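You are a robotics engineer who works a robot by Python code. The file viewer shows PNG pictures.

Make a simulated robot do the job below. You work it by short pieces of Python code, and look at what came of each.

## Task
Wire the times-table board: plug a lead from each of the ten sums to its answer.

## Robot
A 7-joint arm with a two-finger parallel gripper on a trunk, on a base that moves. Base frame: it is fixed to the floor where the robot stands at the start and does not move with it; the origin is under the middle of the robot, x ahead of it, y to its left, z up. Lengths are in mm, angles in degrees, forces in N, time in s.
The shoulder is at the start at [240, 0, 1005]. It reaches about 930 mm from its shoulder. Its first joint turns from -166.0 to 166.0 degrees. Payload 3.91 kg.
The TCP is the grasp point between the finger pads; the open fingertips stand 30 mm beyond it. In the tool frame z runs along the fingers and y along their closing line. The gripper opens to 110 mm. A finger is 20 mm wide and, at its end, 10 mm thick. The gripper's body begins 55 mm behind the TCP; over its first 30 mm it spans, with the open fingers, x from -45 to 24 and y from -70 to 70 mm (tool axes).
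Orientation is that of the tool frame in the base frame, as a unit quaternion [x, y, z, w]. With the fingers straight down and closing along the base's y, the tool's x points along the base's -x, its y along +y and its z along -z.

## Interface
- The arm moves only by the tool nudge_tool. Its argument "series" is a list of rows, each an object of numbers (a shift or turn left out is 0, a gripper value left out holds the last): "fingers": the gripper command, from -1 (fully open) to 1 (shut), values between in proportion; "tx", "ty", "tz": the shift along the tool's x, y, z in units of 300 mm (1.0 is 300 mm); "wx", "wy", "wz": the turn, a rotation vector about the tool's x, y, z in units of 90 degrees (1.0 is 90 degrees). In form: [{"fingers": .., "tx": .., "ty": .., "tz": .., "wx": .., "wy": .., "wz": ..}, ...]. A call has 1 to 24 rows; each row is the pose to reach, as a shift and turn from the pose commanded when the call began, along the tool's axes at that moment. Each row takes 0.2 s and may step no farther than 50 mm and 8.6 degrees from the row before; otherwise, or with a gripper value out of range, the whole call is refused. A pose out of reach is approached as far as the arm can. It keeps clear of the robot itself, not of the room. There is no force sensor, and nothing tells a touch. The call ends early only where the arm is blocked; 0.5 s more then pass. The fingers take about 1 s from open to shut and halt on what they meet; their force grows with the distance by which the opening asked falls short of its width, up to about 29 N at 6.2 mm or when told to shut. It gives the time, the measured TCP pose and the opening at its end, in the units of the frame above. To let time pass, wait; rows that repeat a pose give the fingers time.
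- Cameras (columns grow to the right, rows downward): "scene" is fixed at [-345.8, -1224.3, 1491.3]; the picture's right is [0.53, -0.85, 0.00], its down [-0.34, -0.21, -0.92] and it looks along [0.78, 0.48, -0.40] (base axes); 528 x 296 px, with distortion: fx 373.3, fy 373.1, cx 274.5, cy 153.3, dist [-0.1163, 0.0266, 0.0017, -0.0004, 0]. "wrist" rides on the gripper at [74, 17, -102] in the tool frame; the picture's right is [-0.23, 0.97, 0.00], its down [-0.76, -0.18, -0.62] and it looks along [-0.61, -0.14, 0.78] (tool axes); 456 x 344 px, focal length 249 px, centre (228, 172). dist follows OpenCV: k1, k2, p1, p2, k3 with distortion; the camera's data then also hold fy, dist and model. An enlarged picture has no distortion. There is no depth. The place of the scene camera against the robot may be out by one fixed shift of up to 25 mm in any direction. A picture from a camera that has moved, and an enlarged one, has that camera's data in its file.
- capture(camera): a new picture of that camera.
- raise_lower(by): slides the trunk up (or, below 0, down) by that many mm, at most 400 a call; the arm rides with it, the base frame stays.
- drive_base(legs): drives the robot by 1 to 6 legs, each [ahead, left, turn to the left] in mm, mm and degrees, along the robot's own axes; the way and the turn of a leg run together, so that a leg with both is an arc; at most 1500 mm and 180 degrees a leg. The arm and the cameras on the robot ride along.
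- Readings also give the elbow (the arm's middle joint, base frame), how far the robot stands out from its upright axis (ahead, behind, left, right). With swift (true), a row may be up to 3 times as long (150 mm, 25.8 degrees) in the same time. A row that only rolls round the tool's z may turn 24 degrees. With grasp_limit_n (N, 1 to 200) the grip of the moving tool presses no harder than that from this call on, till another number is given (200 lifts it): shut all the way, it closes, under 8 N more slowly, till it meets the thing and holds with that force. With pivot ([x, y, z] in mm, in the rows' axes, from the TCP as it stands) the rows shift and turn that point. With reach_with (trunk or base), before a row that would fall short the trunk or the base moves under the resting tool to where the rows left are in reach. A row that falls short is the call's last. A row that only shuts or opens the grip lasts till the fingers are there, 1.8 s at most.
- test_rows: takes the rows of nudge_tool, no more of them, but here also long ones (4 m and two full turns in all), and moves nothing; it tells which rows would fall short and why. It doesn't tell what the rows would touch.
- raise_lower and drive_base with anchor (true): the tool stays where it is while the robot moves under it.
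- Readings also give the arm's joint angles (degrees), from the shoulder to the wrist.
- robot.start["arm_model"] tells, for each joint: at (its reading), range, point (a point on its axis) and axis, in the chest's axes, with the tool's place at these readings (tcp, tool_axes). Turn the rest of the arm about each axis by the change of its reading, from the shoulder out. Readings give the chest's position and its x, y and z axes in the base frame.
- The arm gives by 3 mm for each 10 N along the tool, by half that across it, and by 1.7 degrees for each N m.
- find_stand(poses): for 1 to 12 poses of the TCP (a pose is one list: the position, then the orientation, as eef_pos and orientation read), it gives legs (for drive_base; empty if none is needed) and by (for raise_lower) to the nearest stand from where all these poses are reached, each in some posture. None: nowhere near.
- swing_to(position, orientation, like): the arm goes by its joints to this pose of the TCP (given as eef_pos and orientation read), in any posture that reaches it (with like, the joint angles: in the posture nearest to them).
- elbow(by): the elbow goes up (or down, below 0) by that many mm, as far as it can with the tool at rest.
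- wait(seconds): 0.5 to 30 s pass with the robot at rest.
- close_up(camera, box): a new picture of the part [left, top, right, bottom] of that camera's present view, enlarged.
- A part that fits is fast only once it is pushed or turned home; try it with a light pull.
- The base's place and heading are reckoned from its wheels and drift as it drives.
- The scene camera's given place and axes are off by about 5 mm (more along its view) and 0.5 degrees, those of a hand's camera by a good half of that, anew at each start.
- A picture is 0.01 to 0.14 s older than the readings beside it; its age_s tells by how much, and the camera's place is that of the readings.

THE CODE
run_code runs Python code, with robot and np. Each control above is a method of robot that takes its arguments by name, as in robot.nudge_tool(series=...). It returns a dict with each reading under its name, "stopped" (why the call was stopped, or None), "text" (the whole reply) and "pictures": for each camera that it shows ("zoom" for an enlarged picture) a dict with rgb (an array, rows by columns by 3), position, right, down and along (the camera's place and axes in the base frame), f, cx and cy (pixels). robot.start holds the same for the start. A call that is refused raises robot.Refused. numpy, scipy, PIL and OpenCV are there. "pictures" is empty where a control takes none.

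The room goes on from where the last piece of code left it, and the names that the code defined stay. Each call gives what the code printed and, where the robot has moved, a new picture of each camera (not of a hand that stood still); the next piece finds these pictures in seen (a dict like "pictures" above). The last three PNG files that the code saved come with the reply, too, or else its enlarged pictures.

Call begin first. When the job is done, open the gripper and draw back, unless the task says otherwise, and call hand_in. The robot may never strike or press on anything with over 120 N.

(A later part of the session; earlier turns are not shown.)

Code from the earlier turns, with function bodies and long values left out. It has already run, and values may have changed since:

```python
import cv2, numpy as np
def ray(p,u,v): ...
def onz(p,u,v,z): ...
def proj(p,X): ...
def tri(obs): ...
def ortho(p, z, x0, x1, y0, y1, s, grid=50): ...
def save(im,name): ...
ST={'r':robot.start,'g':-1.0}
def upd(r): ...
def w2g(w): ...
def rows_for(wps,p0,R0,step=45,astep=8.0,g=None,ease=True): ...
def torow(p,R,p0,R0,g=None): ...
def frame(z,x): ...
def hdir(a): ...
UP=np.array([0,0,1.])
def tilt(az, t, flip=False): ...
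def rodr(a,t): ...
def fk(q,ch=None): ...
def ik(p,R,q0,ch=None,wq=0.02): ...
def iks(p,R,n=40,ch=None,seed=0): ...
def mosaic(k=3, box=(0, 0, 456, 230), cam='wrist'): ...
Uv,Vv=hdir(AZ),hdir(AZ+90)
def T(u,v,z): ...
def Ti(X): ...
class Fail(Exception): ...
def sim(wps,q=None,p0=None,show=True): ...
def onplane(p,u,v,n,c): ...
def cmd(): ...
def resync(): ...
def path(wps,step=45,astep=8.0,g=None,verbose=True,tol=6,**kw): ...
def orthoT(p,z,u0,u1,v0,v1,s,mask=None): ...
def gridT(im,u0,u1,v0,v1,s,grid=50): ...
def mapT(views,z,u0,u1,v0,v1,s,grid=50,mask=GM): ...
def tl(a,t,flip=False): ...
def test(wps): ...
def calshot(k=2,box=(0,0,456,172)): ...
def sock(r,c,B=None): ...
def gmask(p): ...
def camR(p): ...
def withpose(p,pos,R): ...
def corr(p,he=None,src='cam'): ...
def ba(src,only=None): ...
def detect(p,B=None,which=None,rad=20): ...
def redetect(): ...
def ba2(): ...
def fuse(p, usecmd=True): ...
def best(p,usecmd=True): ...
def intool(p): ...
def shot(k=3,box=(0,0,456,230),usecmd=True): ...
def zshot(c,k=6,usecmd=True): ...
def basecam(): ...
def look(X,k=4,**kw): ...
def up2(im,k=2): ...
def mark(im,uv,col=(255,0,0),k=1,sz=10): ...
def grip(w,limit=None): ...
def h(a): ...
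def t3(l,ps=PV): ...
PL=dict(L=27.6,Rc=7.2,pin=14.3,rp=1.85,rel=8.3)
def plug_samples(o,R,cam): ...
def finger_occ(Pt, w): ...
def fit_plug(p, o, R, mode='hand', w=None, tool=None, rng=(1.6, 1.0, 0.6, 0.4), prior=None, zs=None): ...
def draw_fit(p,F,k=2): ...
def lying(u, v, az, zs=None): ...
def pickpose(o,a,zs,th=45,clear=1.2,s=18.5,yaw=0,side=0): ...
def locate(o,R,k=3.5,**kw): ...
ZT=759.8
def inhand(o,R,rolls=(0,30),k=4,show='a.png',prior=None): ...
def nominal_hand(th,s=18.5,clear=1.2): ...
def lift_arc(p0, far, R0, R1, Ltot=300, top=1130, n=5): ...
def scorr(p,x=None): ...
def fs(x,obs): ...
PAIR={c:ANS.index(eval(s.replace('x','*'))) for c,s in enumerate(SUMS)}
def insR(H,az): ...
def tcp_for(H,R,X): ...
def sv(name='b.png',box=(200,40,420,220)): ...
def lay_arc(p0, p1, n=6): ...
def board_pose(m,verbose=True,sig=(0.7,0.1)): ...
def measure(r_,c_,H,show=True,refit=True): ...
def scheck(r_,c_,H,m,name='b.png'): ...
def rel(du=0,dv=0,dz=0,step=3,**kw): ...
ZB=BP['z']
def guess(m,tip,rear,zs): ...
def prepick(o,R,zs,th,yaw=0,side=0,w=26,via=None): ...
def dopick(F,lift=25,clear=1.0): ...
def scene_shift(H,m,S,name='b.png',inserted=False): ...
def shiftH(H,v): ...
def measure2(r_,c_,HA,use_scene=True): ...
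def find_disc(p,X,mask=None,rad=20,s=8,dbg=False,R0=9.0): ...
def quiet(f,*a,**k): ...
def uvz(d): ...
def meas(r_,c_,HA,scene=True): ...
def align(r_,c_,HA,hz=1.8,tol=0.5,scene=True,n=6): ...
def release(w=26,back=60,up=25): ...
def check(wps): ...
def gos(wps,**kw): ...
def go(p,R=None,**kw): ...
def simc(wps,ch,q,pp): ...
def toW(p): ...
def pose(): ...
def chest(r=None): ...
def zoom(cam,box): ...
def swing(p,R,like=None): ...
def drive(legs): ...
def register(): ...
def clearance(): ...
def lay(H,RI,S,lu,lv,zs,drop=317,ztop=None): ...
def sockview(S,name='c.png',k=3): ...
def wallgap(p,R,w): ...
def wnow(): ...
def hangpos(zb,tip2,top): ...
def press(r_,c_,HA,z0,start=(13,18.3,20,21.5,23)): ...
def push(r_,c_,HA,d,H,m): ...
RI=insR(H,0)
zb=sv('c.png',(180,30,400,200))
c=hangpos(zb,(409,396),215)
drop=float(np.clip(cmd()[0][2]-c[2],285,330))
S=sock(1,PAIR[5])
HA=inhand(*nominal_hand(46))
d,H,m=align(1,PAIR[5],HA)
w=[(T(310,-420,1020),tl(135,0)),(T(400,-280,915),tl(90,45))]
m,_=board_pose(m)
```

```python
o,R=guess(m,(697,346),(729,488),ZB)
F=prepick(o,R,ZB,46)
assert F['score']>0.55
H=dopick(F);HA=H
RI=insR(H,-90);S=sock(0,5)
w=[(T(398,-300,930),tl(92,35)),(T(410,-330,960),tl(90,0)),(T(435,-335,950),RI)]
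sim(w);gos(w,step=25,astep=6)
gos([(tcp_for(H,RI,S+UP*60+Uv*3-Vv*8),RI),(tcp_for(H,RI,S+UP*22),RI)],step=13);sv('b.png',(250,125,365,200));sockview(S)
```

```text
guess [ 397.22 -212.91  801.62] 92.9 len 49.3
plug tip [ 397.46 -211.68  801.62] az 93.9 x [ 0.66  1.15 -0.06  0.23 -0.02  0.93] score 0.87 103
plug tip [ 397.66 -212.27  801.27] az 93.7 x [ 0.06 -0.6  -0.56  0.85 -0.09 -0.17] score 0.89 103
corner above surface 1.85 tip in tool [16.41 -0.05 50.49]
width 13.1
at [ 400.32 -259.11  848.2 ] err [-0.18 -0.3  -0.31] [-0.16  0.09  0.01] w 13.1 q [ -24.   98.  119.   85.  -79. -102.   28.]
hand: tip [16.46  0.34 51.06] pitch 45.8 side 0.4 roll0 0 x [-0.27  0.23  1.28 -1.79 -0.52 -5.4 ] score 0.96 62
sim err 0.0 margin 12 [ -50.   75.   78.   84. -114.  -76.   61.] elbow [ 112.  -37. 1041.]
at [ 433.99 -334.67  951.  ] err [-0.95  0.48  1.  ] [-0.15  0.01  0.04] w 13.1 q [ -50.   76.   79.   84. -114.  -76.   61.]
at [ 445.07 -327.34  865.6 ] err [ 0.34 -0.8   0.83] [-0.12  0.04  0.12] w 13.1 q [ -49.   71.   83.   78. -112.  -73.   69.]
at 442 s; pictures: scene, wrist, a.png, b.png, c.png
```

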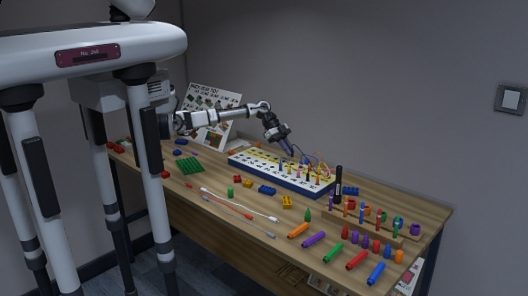

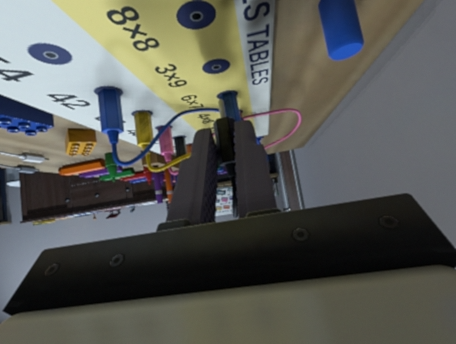

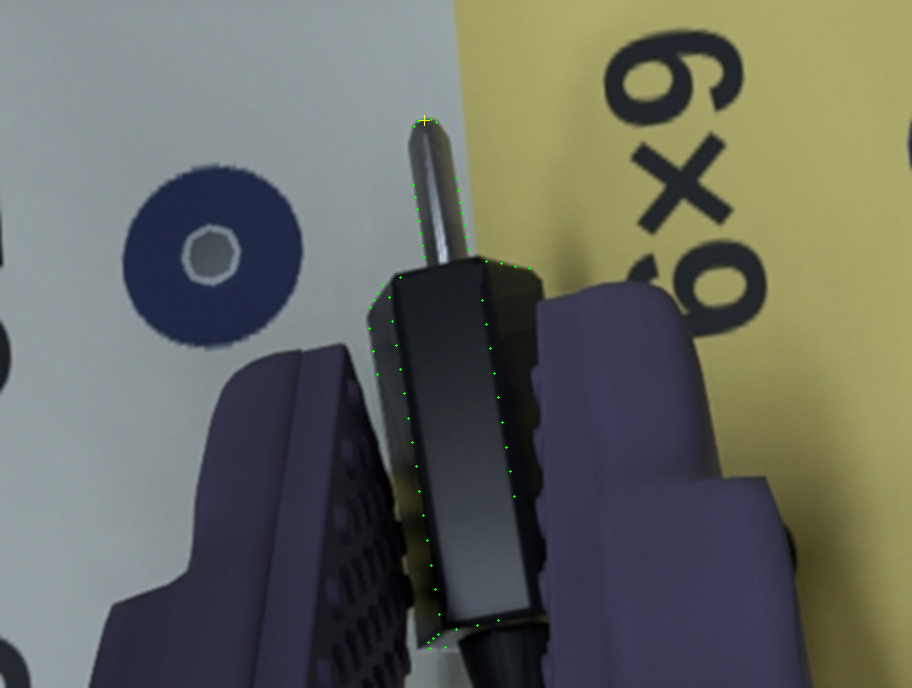

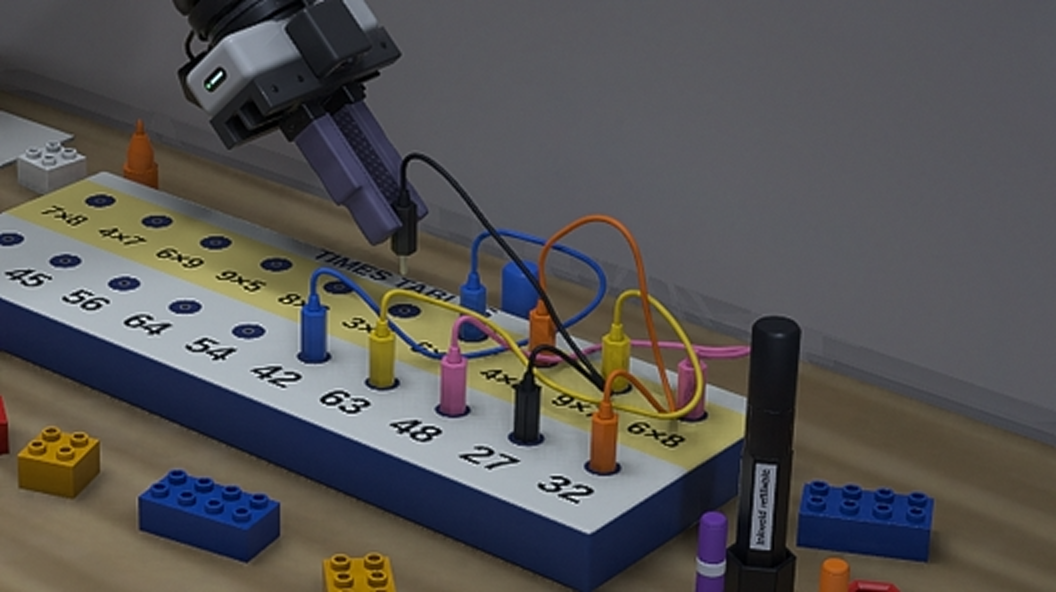

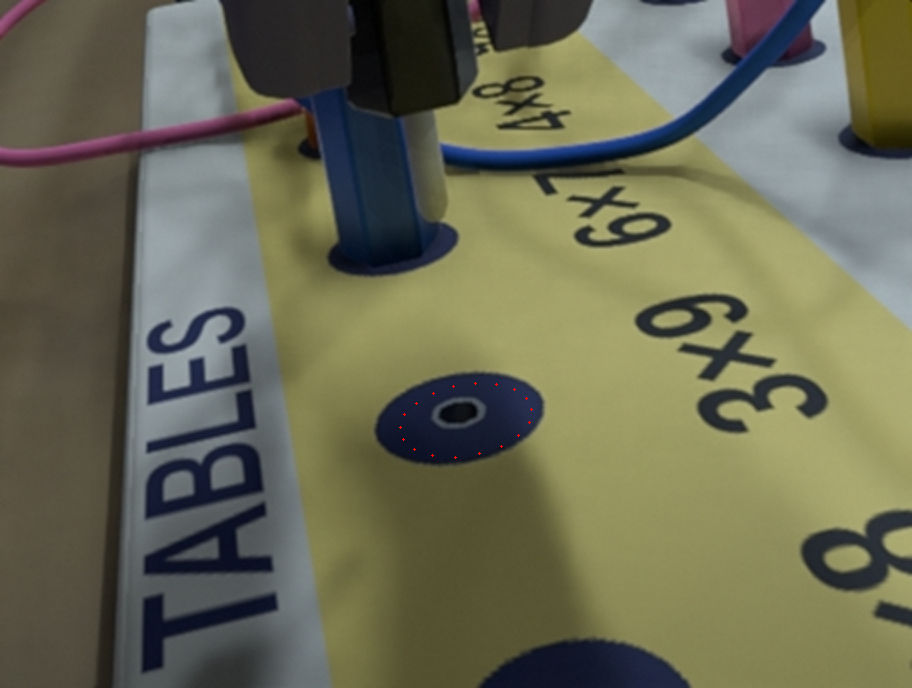

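```python
HA=inhand(*nominal_hand(46))
d,H,m=align(0,5,HA)
push(0,5,HA,d,H,m);release()
sv('b.png',(250,125,365,200))
w=[(T(330,-250,1000),tl(90,0)),(T(200,-140,960),tl(90,35))];sim(w);gos(w);m=shot(3);m,_=board_pose(m);save(m['rgb'],'c.png')
```

```text
hand: tip [17.12  0.55 49.82] pitch 47.2 side 0.6 roll0 0 x [ 0.16  0.39  0.29 -3.13 -0.79 -5.41] score 0.88 63
  [-0.67  0.81 22.21] | board fit n 6 | hand [17.33  0.59 49.35] 0.89 lean [0.2 1.5] target seen True | pin -0.1 19.0 body -0.5 60.0 -> along sight -0.39 | lag -0.4
  [-0.78 -0.23  4.73] | board fit n 3 | hand [17.21  0.52 49.42] 0.92 lean [0.1 1.3] target seen True | pin 3.0 16.0 body -0.9 34.0 -> along sight -0.85 | lag -0.7
  [ 0.62 -0.45  3.01] | board fit n 3 | hand [17.05  0.39 49.93] 0.84 lean [-0.5 -0.7] target seen True | pin 3.0 18.0 body -0.5 34.0 -> along sight -0.31 | lag 0.8
  [0.22 0.52 1.97] | board fit n 3 | hand [17.14  0.45 49.71] 0.85 lean [-0.2  0.3] target seen True | pin -0.25 16.0 body -0.7 35.0 -> along sight -0.69 | lag 0.8
  [-0.59 -0.09  1.8 ] | board fit n 3 | hand [17.34  0.47 49.74] 0.86 lean [-0.1  1.3] target seen True | pin 0.2 20.0 body -0.3 34.0 -> along sight -0.15 | lag 1.0
  [-0.05 -0.75  0.72] | board fit n 3 | hand [17.28  0.44 49.77] 0.81 lean [-0.1  1.3] target seen True | pin 0.05 24.0 body -0.35 33.0 -> along sight -0.23 | lag -0.1
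  [0.19 0.63 2.84] | board fit n 3 | hand [17.1   0.42 49.8 ] 0.9 lean [-0.4 -0.7] target seen True | pin -0.15 21.0 body -0.6 34.0 -> along sight -0.54 | lag 0.8
  [ 0.08  0.12 -4.64] | board fit n 3 | hand [17.06  0.47 49.86] 0.75 lean [0.1 0.5] target seen True |  | lag 2.1
  [-0.14  0.22 -9.47] | board fit n 2 | hand [17.34  0.32 49.51] 0.6 lean [-0.8  0.9] target seen False |  | lag 4.2
  [ -0.05  -0.12 -14.14] | board fit n 2 | hand [17.3   0.4  49.79] 0.47 lean [0.1 0.8] target seen False |  | lag 4.9
  [ -0.33   0.13 -14.  ] | board fit n 2 | hand [17.35  0.12 49.5 ] 0.45 lean [-1.1  1.1] target seen False |  | lag 6.6
  [ -0.33  -0.09 -14.  ] | board fit n 2 | hand [17.31  0.13 49.65] 0.49 lean [-1.2  1.6] target seen False |  | lag -0.4
home depth -14.0 after pull -14.0 hand rose 0.28
width 25.9
sim err 0.0 margin 12 [ -70.  112.   99.  135.  -84. -100.   28.] elbow [   4.   19. 1254.]
at [ 199.43 -141.77  959.9 ] err [-0.84 -1.66 -0.1 ] [-0.12 -0.45 -0.05] w 25.9 q [-70. 113.  99. 135. -84. -98.  27.]
board fit n 3 dx [ 0.01 -0.97 -0.1  -0.05  0.   -0.07] rms px 0.06
at 456 s; pictures: scene, wrist, a.png, b.png, c.png
```

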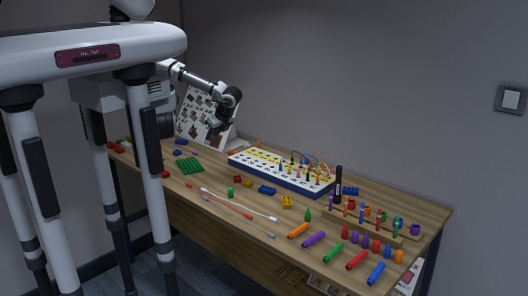

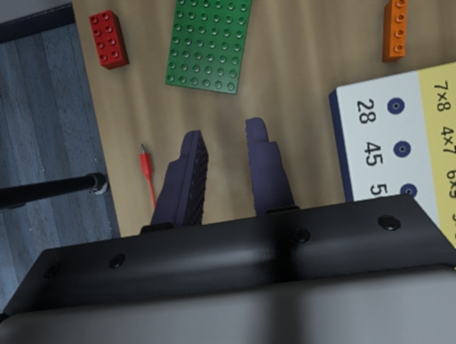

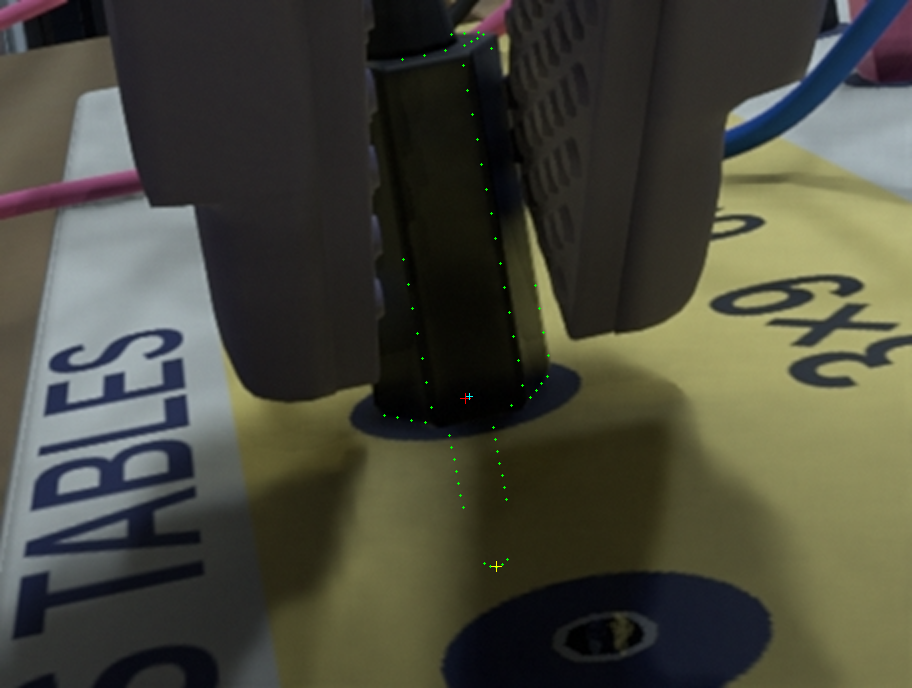

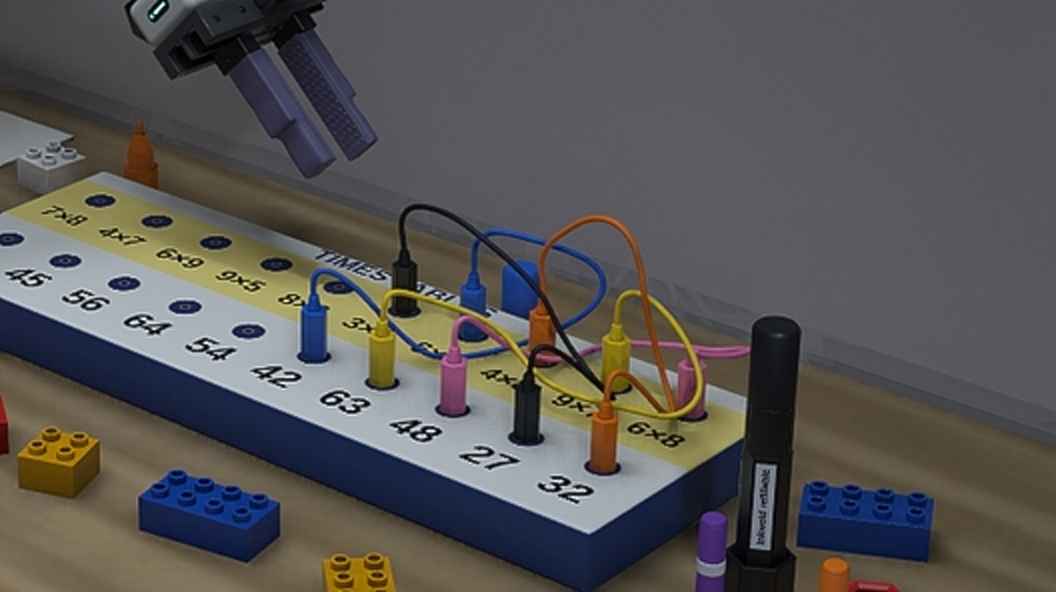

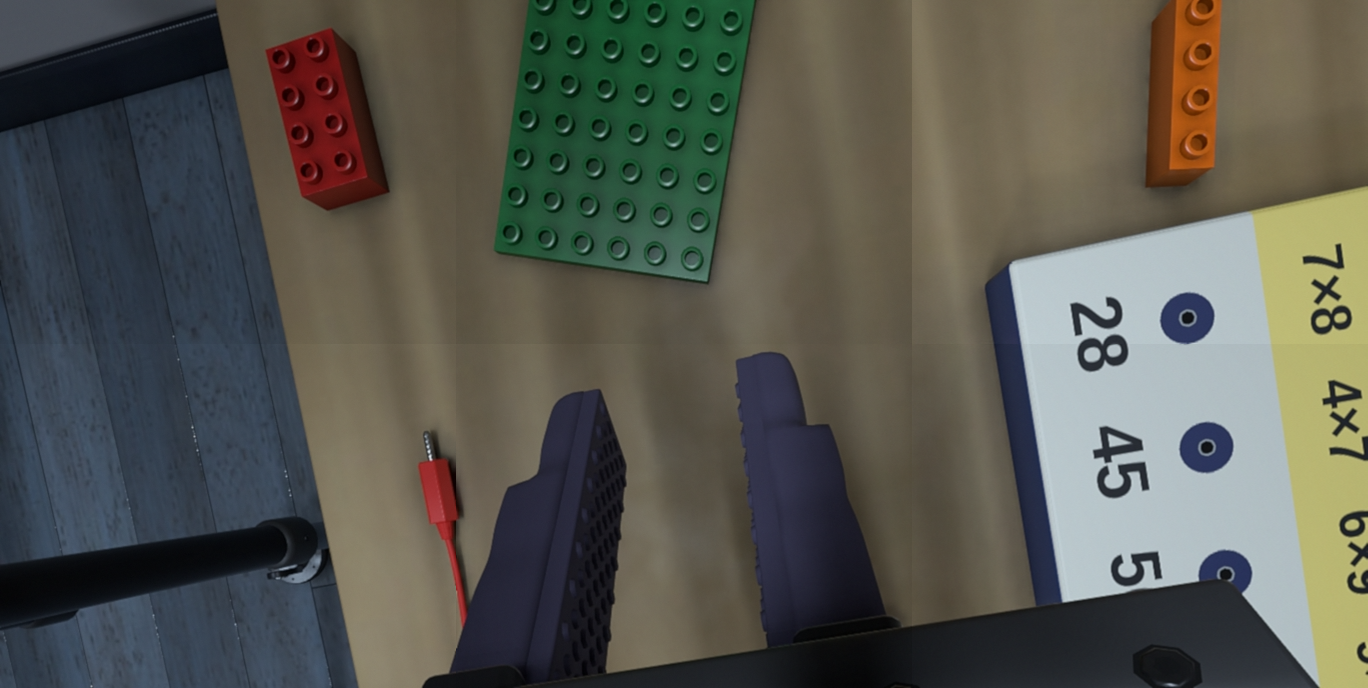

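```python
go(T(420,-380,1080),tl(90,25))
drive([[-50,110,0]])
m=register();clearance()
q=np.array(ST['r']['joint angles']);chN=chest()
print('purple');simc([(T(300,-100,1080),tl(180,0)),(T(280,100,1000),tl(-110,15)),(T(280,140,900),tl(-90,45)),(T(280,140,789),tl(-90,45)),(T(280,260,1000),tl(-90,25)),(T(283,430,1170),tl(-90,-5)),(T(270,200,1170),tl(-140,-30))],chN,q,cmd())
print('green');simc([(T(250,-50,1080),tl(180,0)),(T(150,170,1000),tl(-110,15)),(T(140,210,900),tl(-90,45)),(T(140,210,789),tl(-90,45)),(T(140,330,1000),tl(-90,25)),(T(145,490,1170),tl(-90,-10)),(T(250,200,1170),tl(-140,-30))],chN,q,cmd())
```

```text
at [ 420.36 -380.88 1081.5 ] err [ 0.22 -0.92  1.5 ] [0.24 0.13 0.08] w 25.9 q [ -21.  112.   96.   78.  -98. -110.   38.]
[92.6, -198.0, -8.2] base [-431.95 -182.79    0.  ] [852.0, 340.0, 340.0, 340.0] None
register n 12 shift [-0.02  0.58  0.  ] turn -0.04 rms 0.05
board fit n 12 dx [-0.03 -0.15  0.07  0.03 -0.    0.  ] rms px 0.1
axis clearance: marker 417 card 384 wall 233 elbow [ 133.  -84. 1256.]
purple
[ 300. -100. 1080.] err 0.0 margin 6 [ -61.  113.   85.   99. -113.  -91.  -38.] elbow [  -2.   97. 1265.] wrist [ 300. -100. 1285.]
[ 280.  100. 1000.] err 0.0 margin 12 [ -73.  106.   98.   81. -122.  -89.  -74.] elbow [ -63.  147. 1219.] wrist [ 298.  150. 1198.]
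[280. 140. 900.] err 0.0 margin 21 [ -72.   87.   99.   58. -136.  -94.  -73.] elbow [ -54.  157. 1100.] wrist [ 280.  285. 1045.]
[280. 140. 789.] err 0.0 margin 22 [ -68.   78.  103.   48. -132.  -91.  -64.] elbow [ -32.  138. 1042.] wrist [280. 285. 934.]
[ 280.  260. 1000.] err 0.0 margin 12 [ -65.   99.  102.   36. -127. -103.  -62.] elbow [ -12.  133. 1173.] wrist [ 280.  347. 1186.]
[ 283.  430. 1170.] err 51.6 margin 7 [ -56.  111.  107.   11. -106.  -93.  -43.] elbow [  24.   89. 1240.] wrist [ 239.  356. 1357.]
[ 270.  200. 1170.] err 24.2 margin 0 [ -92.  124.   87.   94. -103.  -69.  -47.] elbow [-169.  122. 1325.] wrist [ 192.  134. 1348.]
green
[ 250.  -50. 1080.] err 0.0 margin 6 [ -73.  113.   82.  107. -114.  -91.  -35.] elbow [ -63.  130. 1266.] wrist [ 250.  -50. 1285.]
[ 150.  170. 1000.] err 0.0 margin 12 [ -95.  108.   96.   95. -121.  -89.  -66.] elbow [-188.  168. 1230.] wrist [ 168.  220. 1198.]
[140. 210. 900.] err 0.0 margin 17 [ -92.   90.  102.   70. -135.  -98.  -65.] elbow [-171.  184. 1114.] wrist [ 140.  355. 1045.]
[140. 210. 789.] err 0.0 margin 19 [ -88.   81.  107.   62. -129.  -93.  -58.] elbow [-150.  176. 1054.] wrist [140. 355. 934.]
[ 140.  330. 1000.] err 0.0 margin 12 [ -85.  101.  102.   50. -127. -103.  -55.] elbow [-127.  173. 1186.] wrist [ 140.  417. 1186.]
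[ 145.  490. 1170.] err 23.9 margin 9 [ -67.  111.  110.   11. -108.  -94.  -32.] elbow [ -30.  124. 1243.] wrist [ 130.  425. 1363.]
[ 250.  200. 1170.] err 0.1 margin 0 [ -96.  124.   85.   98. -103.  -69.  -47.] elbow [-189.  121. 1327.] wrist [ 172.  134. 1348.]
at 459 s; pictures: scene, wrist, 1228_zoom.png, 1229_zoom.png, 1230_zoom.png
```

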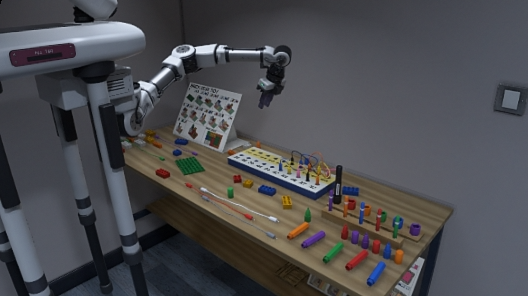

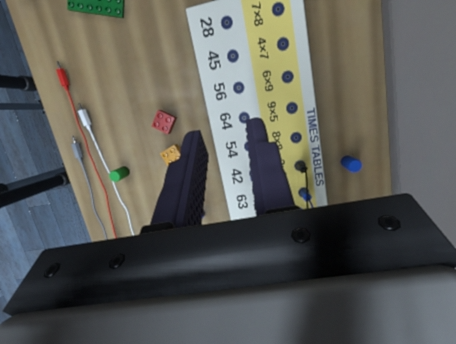

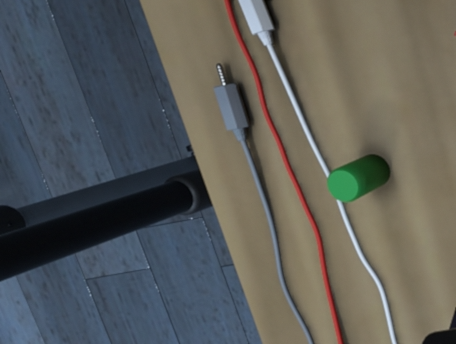

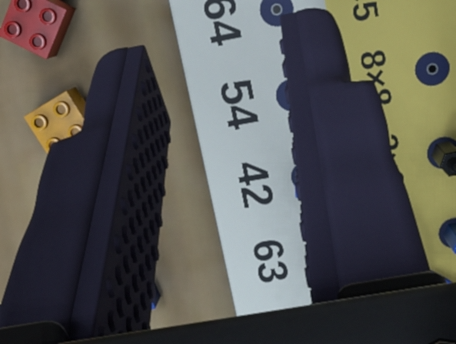

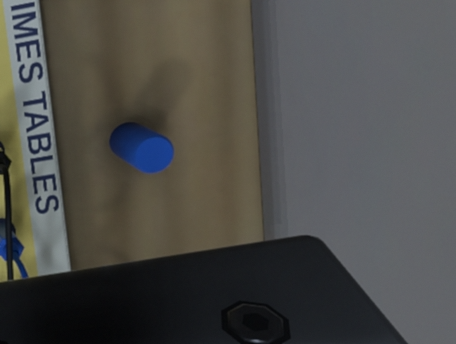

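```python
w=[(T(300,-100,1080),tl(180,0)),(T(275,100,1000),tl(-110,15)),(T(275,150,900),tl(-90,45))]
gos(w);clearance();m=shot(3);save(m['rgb'],'c.png')
```

```text
at [274.98 149.2  900.4 ] err [-0.15 -0.78  0.4 ] [ 0.04 -0.19 -0.15] w 25.9 q [ -73.   84.   94.   57. -130.  -97.  -74.]
axis clearance: marker 740 card 184 wall 324 elbow [ -57.  157. 1085.]
at 466 s; pictures: scene, wrist, c.png
```

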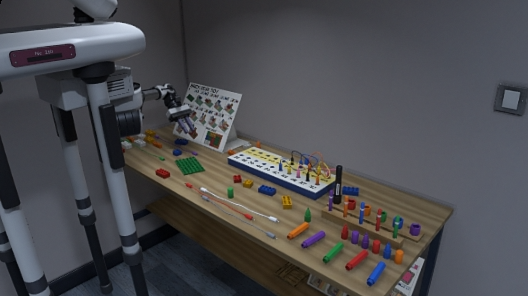

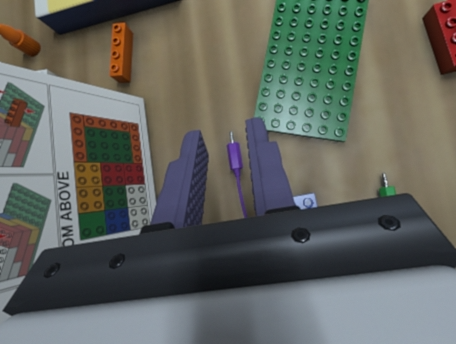

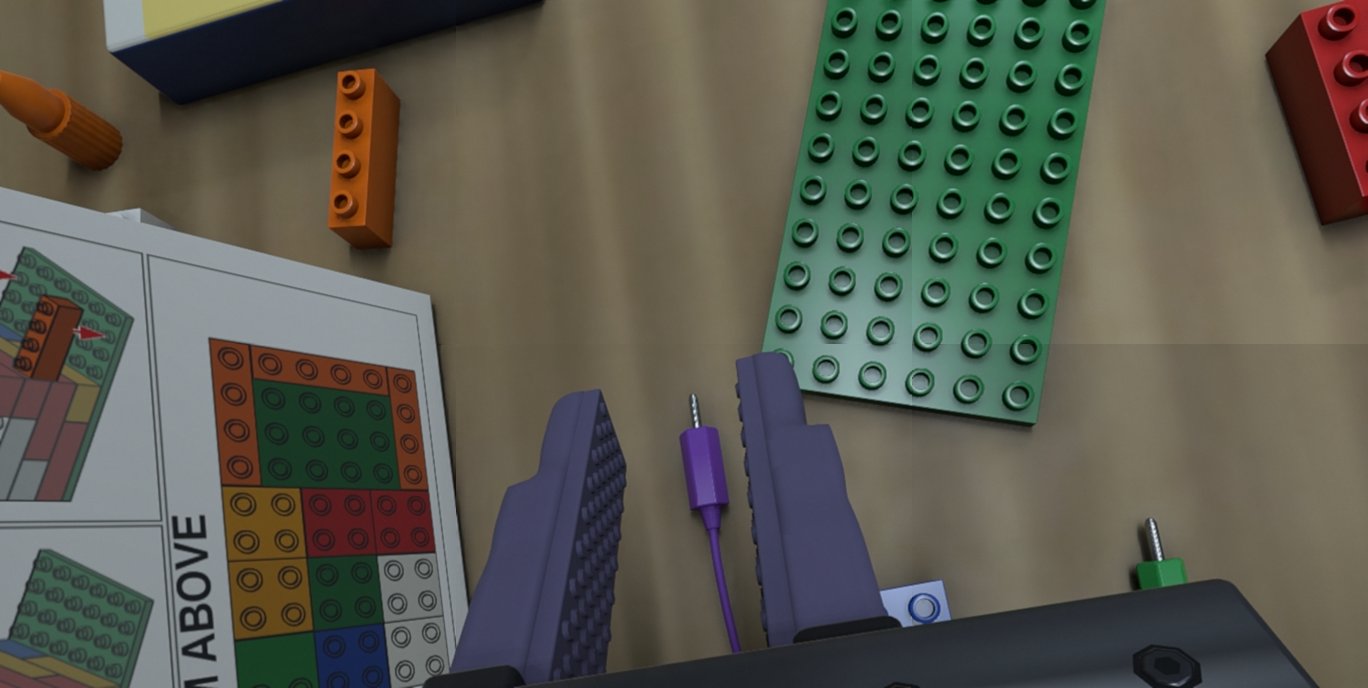

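```python
o,R=guess(m,(693,394),(712,530),ZT)
F=prepick(o,R,ZT,45);clearance()
assert F['score']>0.6
H=dopick(F);HA=H
Rtp=tl(-95,-35)
w=lift_arc(cmd()[0],T(280,405,765),cmd()[1],Rtp,top=1078)+[(T(278,385,1150),Rtp)]
sim(w);gos(w,step=24);clearance();sv('b.png',(100,30,300,200))
```

```text
guess [283.21  91.13 766.04] -91.8 len 49.7
plug tip [282.95  90.4  766.02] az -90.7 x [-0.65 -0.63  0.01  0.12 -0.03  1.13] score 0.74 92
axis clearance: marker 741 card 125 wall 310 elbow [ -29.  135. 1040.]
plug tip [284.05  90.06 764.02] az -90.9 x [ 1.07 -0.51 -1.87  0.73  1.12 -0.14] score 0.8 103
corner above surface 3.0 tip in tool [15.04 -1.07 50.77]
lowered
width 12.9
at [284.09 136.37 811.1 ] err [ 1.02 -1.41 -1.21] [-0.22  0.11 -0.27] w 12.9 q [ -69.   78.   97.   50. -127.  -94.  -67.]
hand: tip [16.39 -0.31 50.01] pitch 42.4 side -1.4 roll0 0 x [ 0.1   0.05 -0.06  2.53  1.52 -3.57] score 0.83 60
sim err 0.0 margin 6 [-72. 118. 106.  57. -89. -79. -68.] elbow [ -61.  122. 1280.]
at [ 279.69  385.13 1150.3 ] err [ 1.69 -0.13  0.3 ] [-0.11 -0.11  0.06] w 12.9 q [-72. 112.  96.  56. -80. -84. -67.]
axis clearance: marker 741 card 322 wall 323 elbow [ -60.  133. 1257.]
at 477 s; pictures: scene, wrist, a.png, b.png
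```

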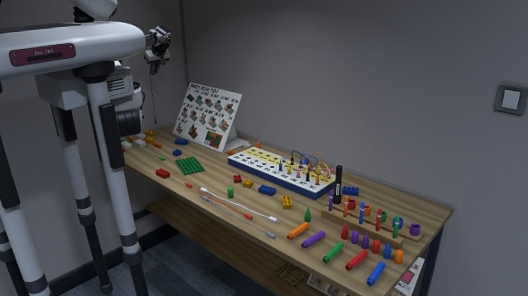

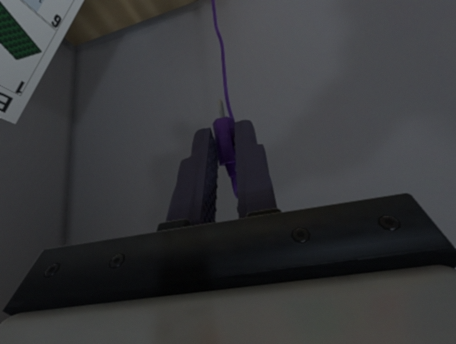

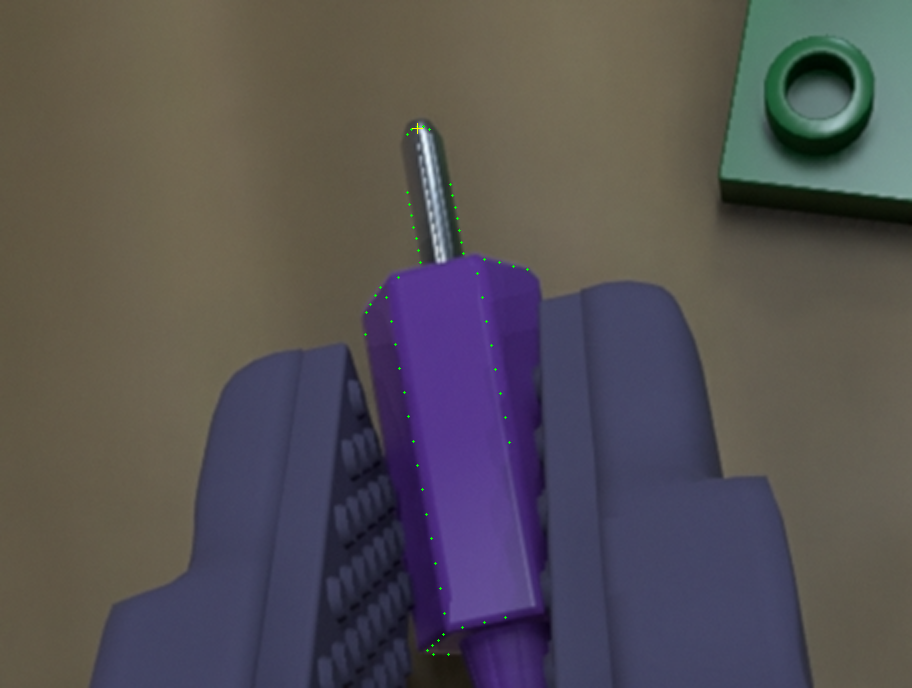

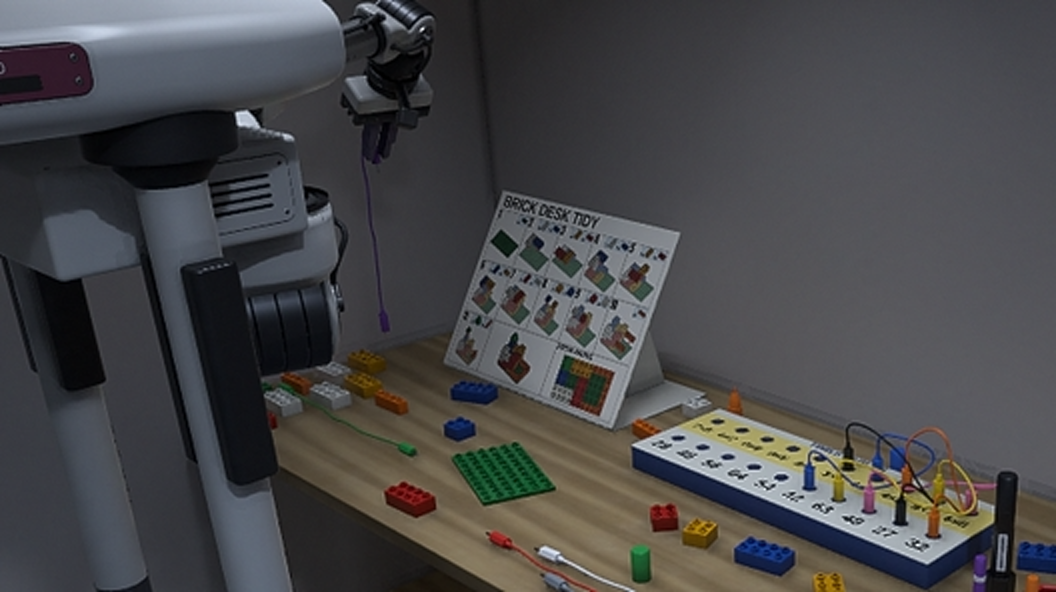

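```python
H=inhand(*nominal_hand(45));
Hn0=dict(H);o_,R_=nominal_hand(45);Hn0.update(o=o_,R=R_,tip=o_+R_.apply([0,0,PL['pin']]),axis=R_.apply([0,0,1.]))
RI=insR(Hn0,0)
w=[(T(270,200,1150),tl(-140,-40)),(T(262,45,1135),RI),(T(260,22,1125),RI)]
sim(w);gos(w[:2],step=22,astep=6);gos(w[2:],step=10);upd(robot.wait(seconds=2));zb=sv('c.png',(140,40,340,200))
```

```text
hand: tip [17.4   0.   49.36] pitch 46.6 side -0.2 roll0 0 x [ 0.37  0.04  0.02 -1.62  0.15 -0.3 ] score 0.89 60
sim err 0.0 margin 10 [-98. 103.  72. 126. -87. -58. -36.] elbow [-210.  172. 1217.]
at [ 260.88   43.71 1135.4 ] err [-1.31 -1.1   0.4 ] [0.24 0.03 0.02] w 12.9 q [-96.  97.  68. 122. -86. -65. -31.]
at [ 259.76   19.43 1124.8 ] err [-0.64 -2.5  -0.2 ] [0.2  0.04 0.12] w 12.9 q [-96.  98.  69. 125. -84. -64. -36.]
at 485 s; pictures: scene, wrist, a.png, c.png
```

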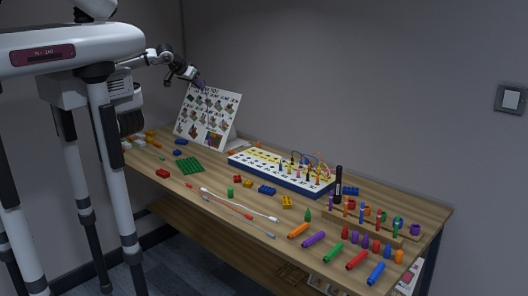

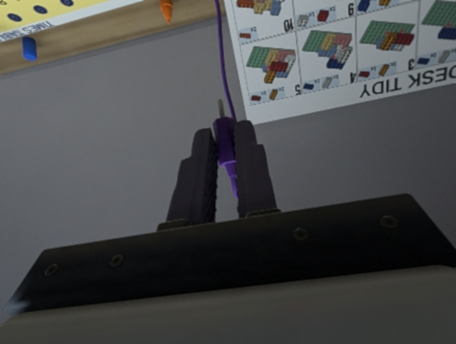

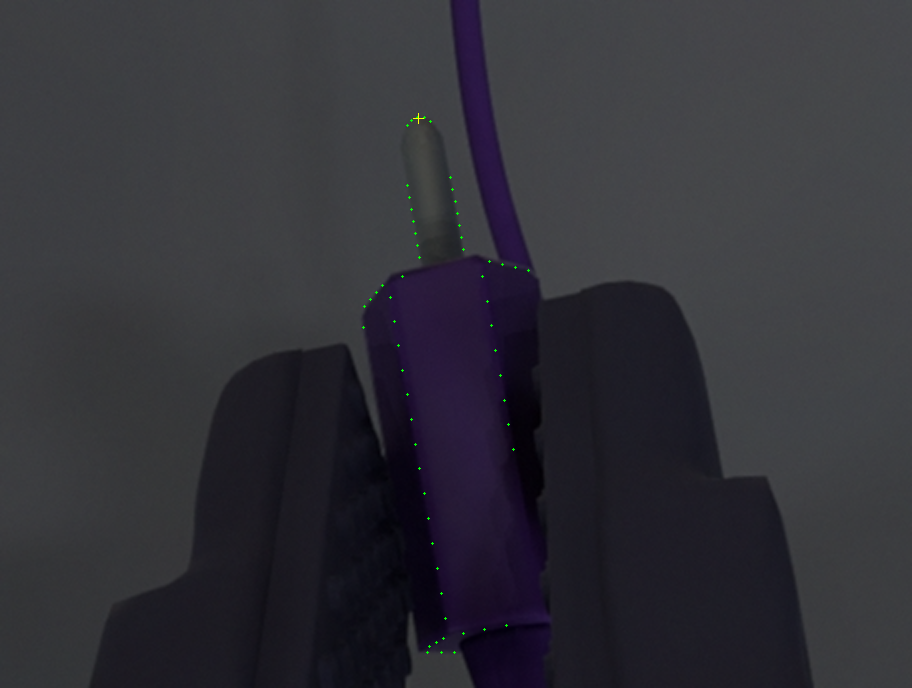

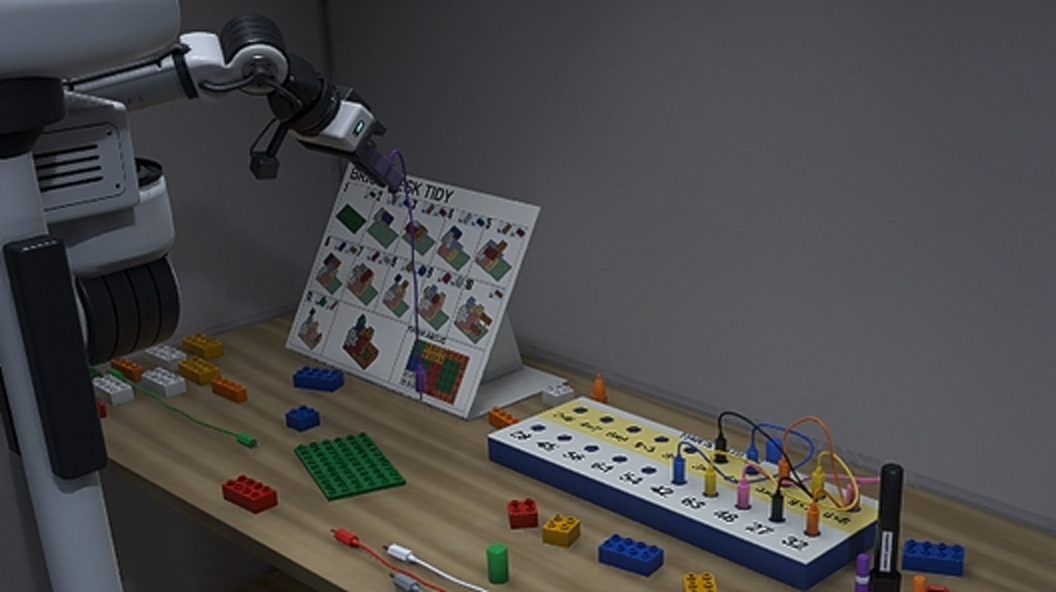

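```python
def hangpos(zb,tip2,top):
    Wc=wnow();cands=[]
    for uu in np.arange(150,500,1.):
        X=onplane(Wc,top,0,Uv,uu+552.8);Y=onplane(zb,*h(tip2),Uv,uu+552.8);cands.append((abs(Ti(X)[1]-Ti(Y)[1]),Ti(Y)))
    c=min(cands,key=lambda a:a[0])[1];print('hanging tip about',c.round(),'drop',round(cmd()[0][2]-c[2]));return c
c=hangpos(zb,(421,401),218)
drop=float(np.clip(cmd()[0][2]-c[2],290,330))
t=Ti(cmd()[0]);lu,lv=t[0]+np.clip(308-c[0],-20,20),t[1]+np.clip(15-c[1],-20,20);print(lu,lv)
go(T(lu,lv,t[2]),step=6)
S=sock(1,PAIR[4]);lay(Hn0,RI,S,lu,lv,ZT,drop=drop-2);clearance();sv('b.png',(180,115,320,195));sockview(S)
```

```text
hanging tip about [304.  30. 814.] drop 311
264.0000000000001 7.069794295080367
at [ 263.95    7.64 1125.4 ] err [0.04 0.58 0.4 ] [0.16 0.08 0.24] w 12.9 q [-94.  98.  69. 126. -83. -65. -38.]
at [ 347.   -257.03  865.4 ] err [ 0.77 -0.13  1.08] [0.16 0.08 0.24] w 12.9 q [-49.  82. 104. 121. -30. -73. -83.]
axis clearance: marker 401 card 314 wall 292 elbow [  64.   72. 1068.]
at 495 s; pictures: scene, wrist, b.png, c.png
```

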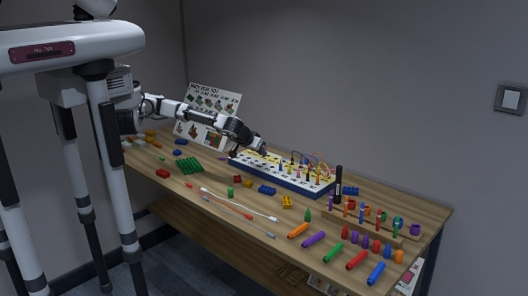

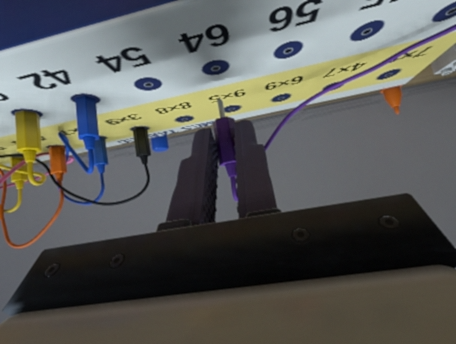

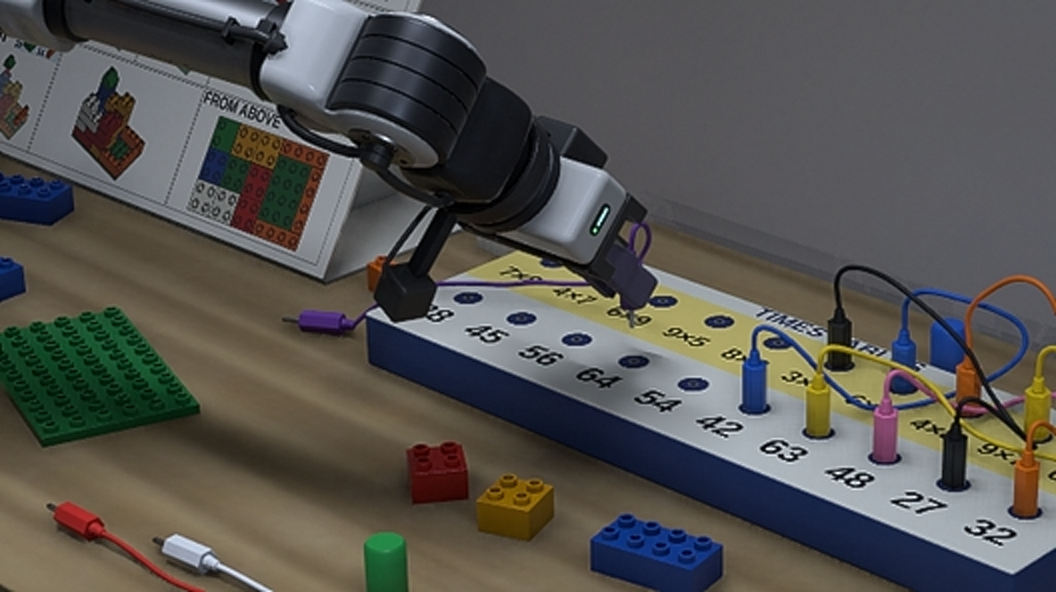

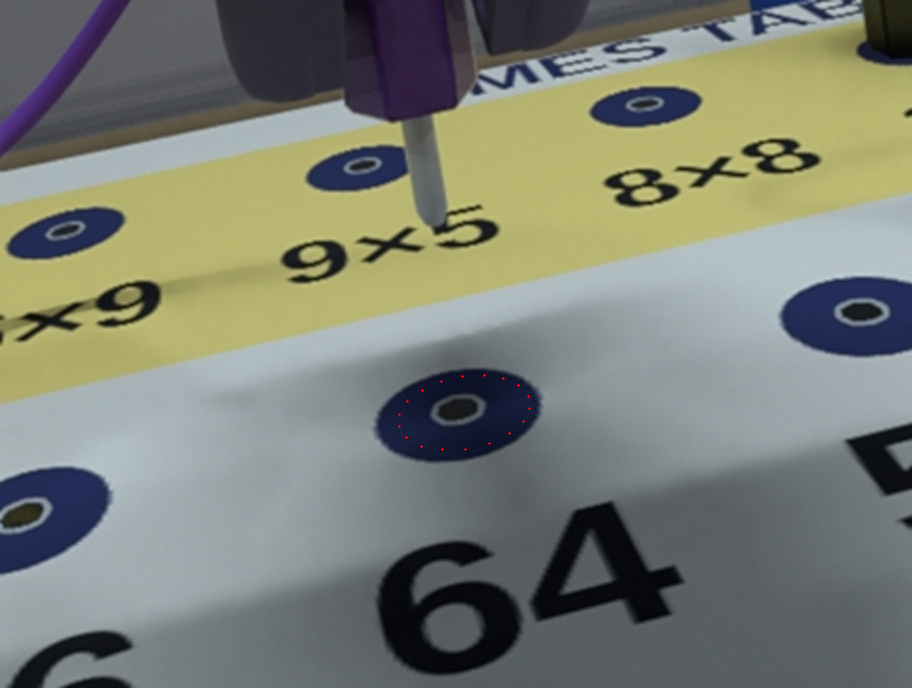

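```python
HA=inhand(*nominal_hand(45))
d,H,m=align(1,PAIR[4],HA)
push(1,PAIR[4],HA,d,H,m);release(back=65,up=40)
w=[(T(300,-180,1000),tl(140,0)),(T(305,-60,900),tl(105,42))];sim(w);gos(w);clearance()
m=shot(3);m,_=board_pose(m);save(m['rgb'],'c.png')
```

```text
hand: tip [17.72  0.28 48.87] pitch 45.8 side 0.2 roll0 0 x [ 0.82  0.24 -0.61 -0.82 -0.18 -0.06] score 0.87 60
  [-2.77 -0.42 22.55] | board fit n 1 | hand [17.91  0.33 48.47] 0.88 lean [-1.1  0.3] target seen True | pin -0.2 42.0 body 1.05 33.0 -> along sight -0.28 | lag 0.6
  [ 1.07 -0.33  3.37] | board fit n 6 | hand [17.55  0.11 49.27] 0.85 lean [ 0.3 -0.5] target seen True | pin 0.2 58.0 body 1.0 33.0 -> along sight 0.28 | lag -0.7
  [ 0.96 -0.26  2.47] | board fit n 6 | hand [17.5   0.13 49.24] 0.79 lean [-0.  -0.2] target seen True | pin 0.2 56.0 body 0.95 33.0 -> along sight 0.35 | lag -0.1
  [0.22 0.68 1.58] | board fit n 6 | hand [17.51  0.21 49.  ] 0.83 lean [-0.2  0.2] target seen True | pin -0.1 52.0 body 0.75 33.0 -> along sight -0.07 | lag -0.5
  [-0.6  -0.01  1.46] | board fit n 6 | hand [17.61  0.2  49.06] 0.89 lean [-0.4  0. ] target seen True | pin 0.2 51.0 body 0.95 33.0 -> along sight 0.28 | lag -0.7
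  [ 0.87 -0.25  1.34] | board fit n 6 | hand [17.53  0.19 49.05] 0.84 lean [-0.1  0. ] target seen True | pin 0.05 47.0 body 0.75 33.0 -> along sight 0.07 | lag -1.2
  [-0.76  0.02  2.21] | board fit n 6 | hand [17.82  0.25 49.21] 0.88 lean [-1.6  0.4] target seen True | pin 0.7 54.0 body 1.1 33.0 -> along sight 1.07 | lag -0.5
  [-0.84  0.2  -3.42] | board fit n 5 | hand [17.98  0.34 48.5 ] 0.71 lean [-1.4  0.2] target seen True |  | lag 1.6
  [ 0.01 -0.02 -8.36] | board fit n 4 | hand [17.42  0.16 49.1 ] 0.61 lean [ 0.5 -0.3] target seen True |  | lag 3.6
  [  0.03   0.23 -13.28] | board fit n 3 | hand [17.62  0.28 48.9 ] 0.45 lean [ 0.3 -0. ] target seen False |  | lag 3.9
  [ -0.45   0.62 -13.91] | board fit n 3 | hand [17.99  0.63 48.47] 0.49 lean [-1.3  1.1] target seen False |  | lag 5.0
  [ -0.26   0.53 -13.92] | board fit n 2 | hand [17.93  0.54 48.53] 0.49 lean [-1.2  0.9] target seen False |  | lag 6.4
  [ -0.08   0.35 -13.88] | board fit n 3 | hand [17.68  0.38 48.82] 0.44 lean [-1.2  0.5] target seen False |  | lag -2.1
home depth -13.92 after pull -13.88 hand rose 0.29
width 26.0
sim err 0.0 margin 8 [ -42.  100.  111.   95.  -81. -107.   25.] elbow [  94.   40. 1177.]
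at [304.39 -61.18 902.1 ] err [-0.78 -1.07  2.1 ] [-0.11  0.18  0.05] w 26.0 q [ -40.  104.  115.   96.  -85. -102.   24.]
axis clearance: marker 482 card 196 wall 260 elbow [  97.   31. 1202.]
no sockets
at 512 s; pictures: scene, wrist, b.png, a.png, c.png
```

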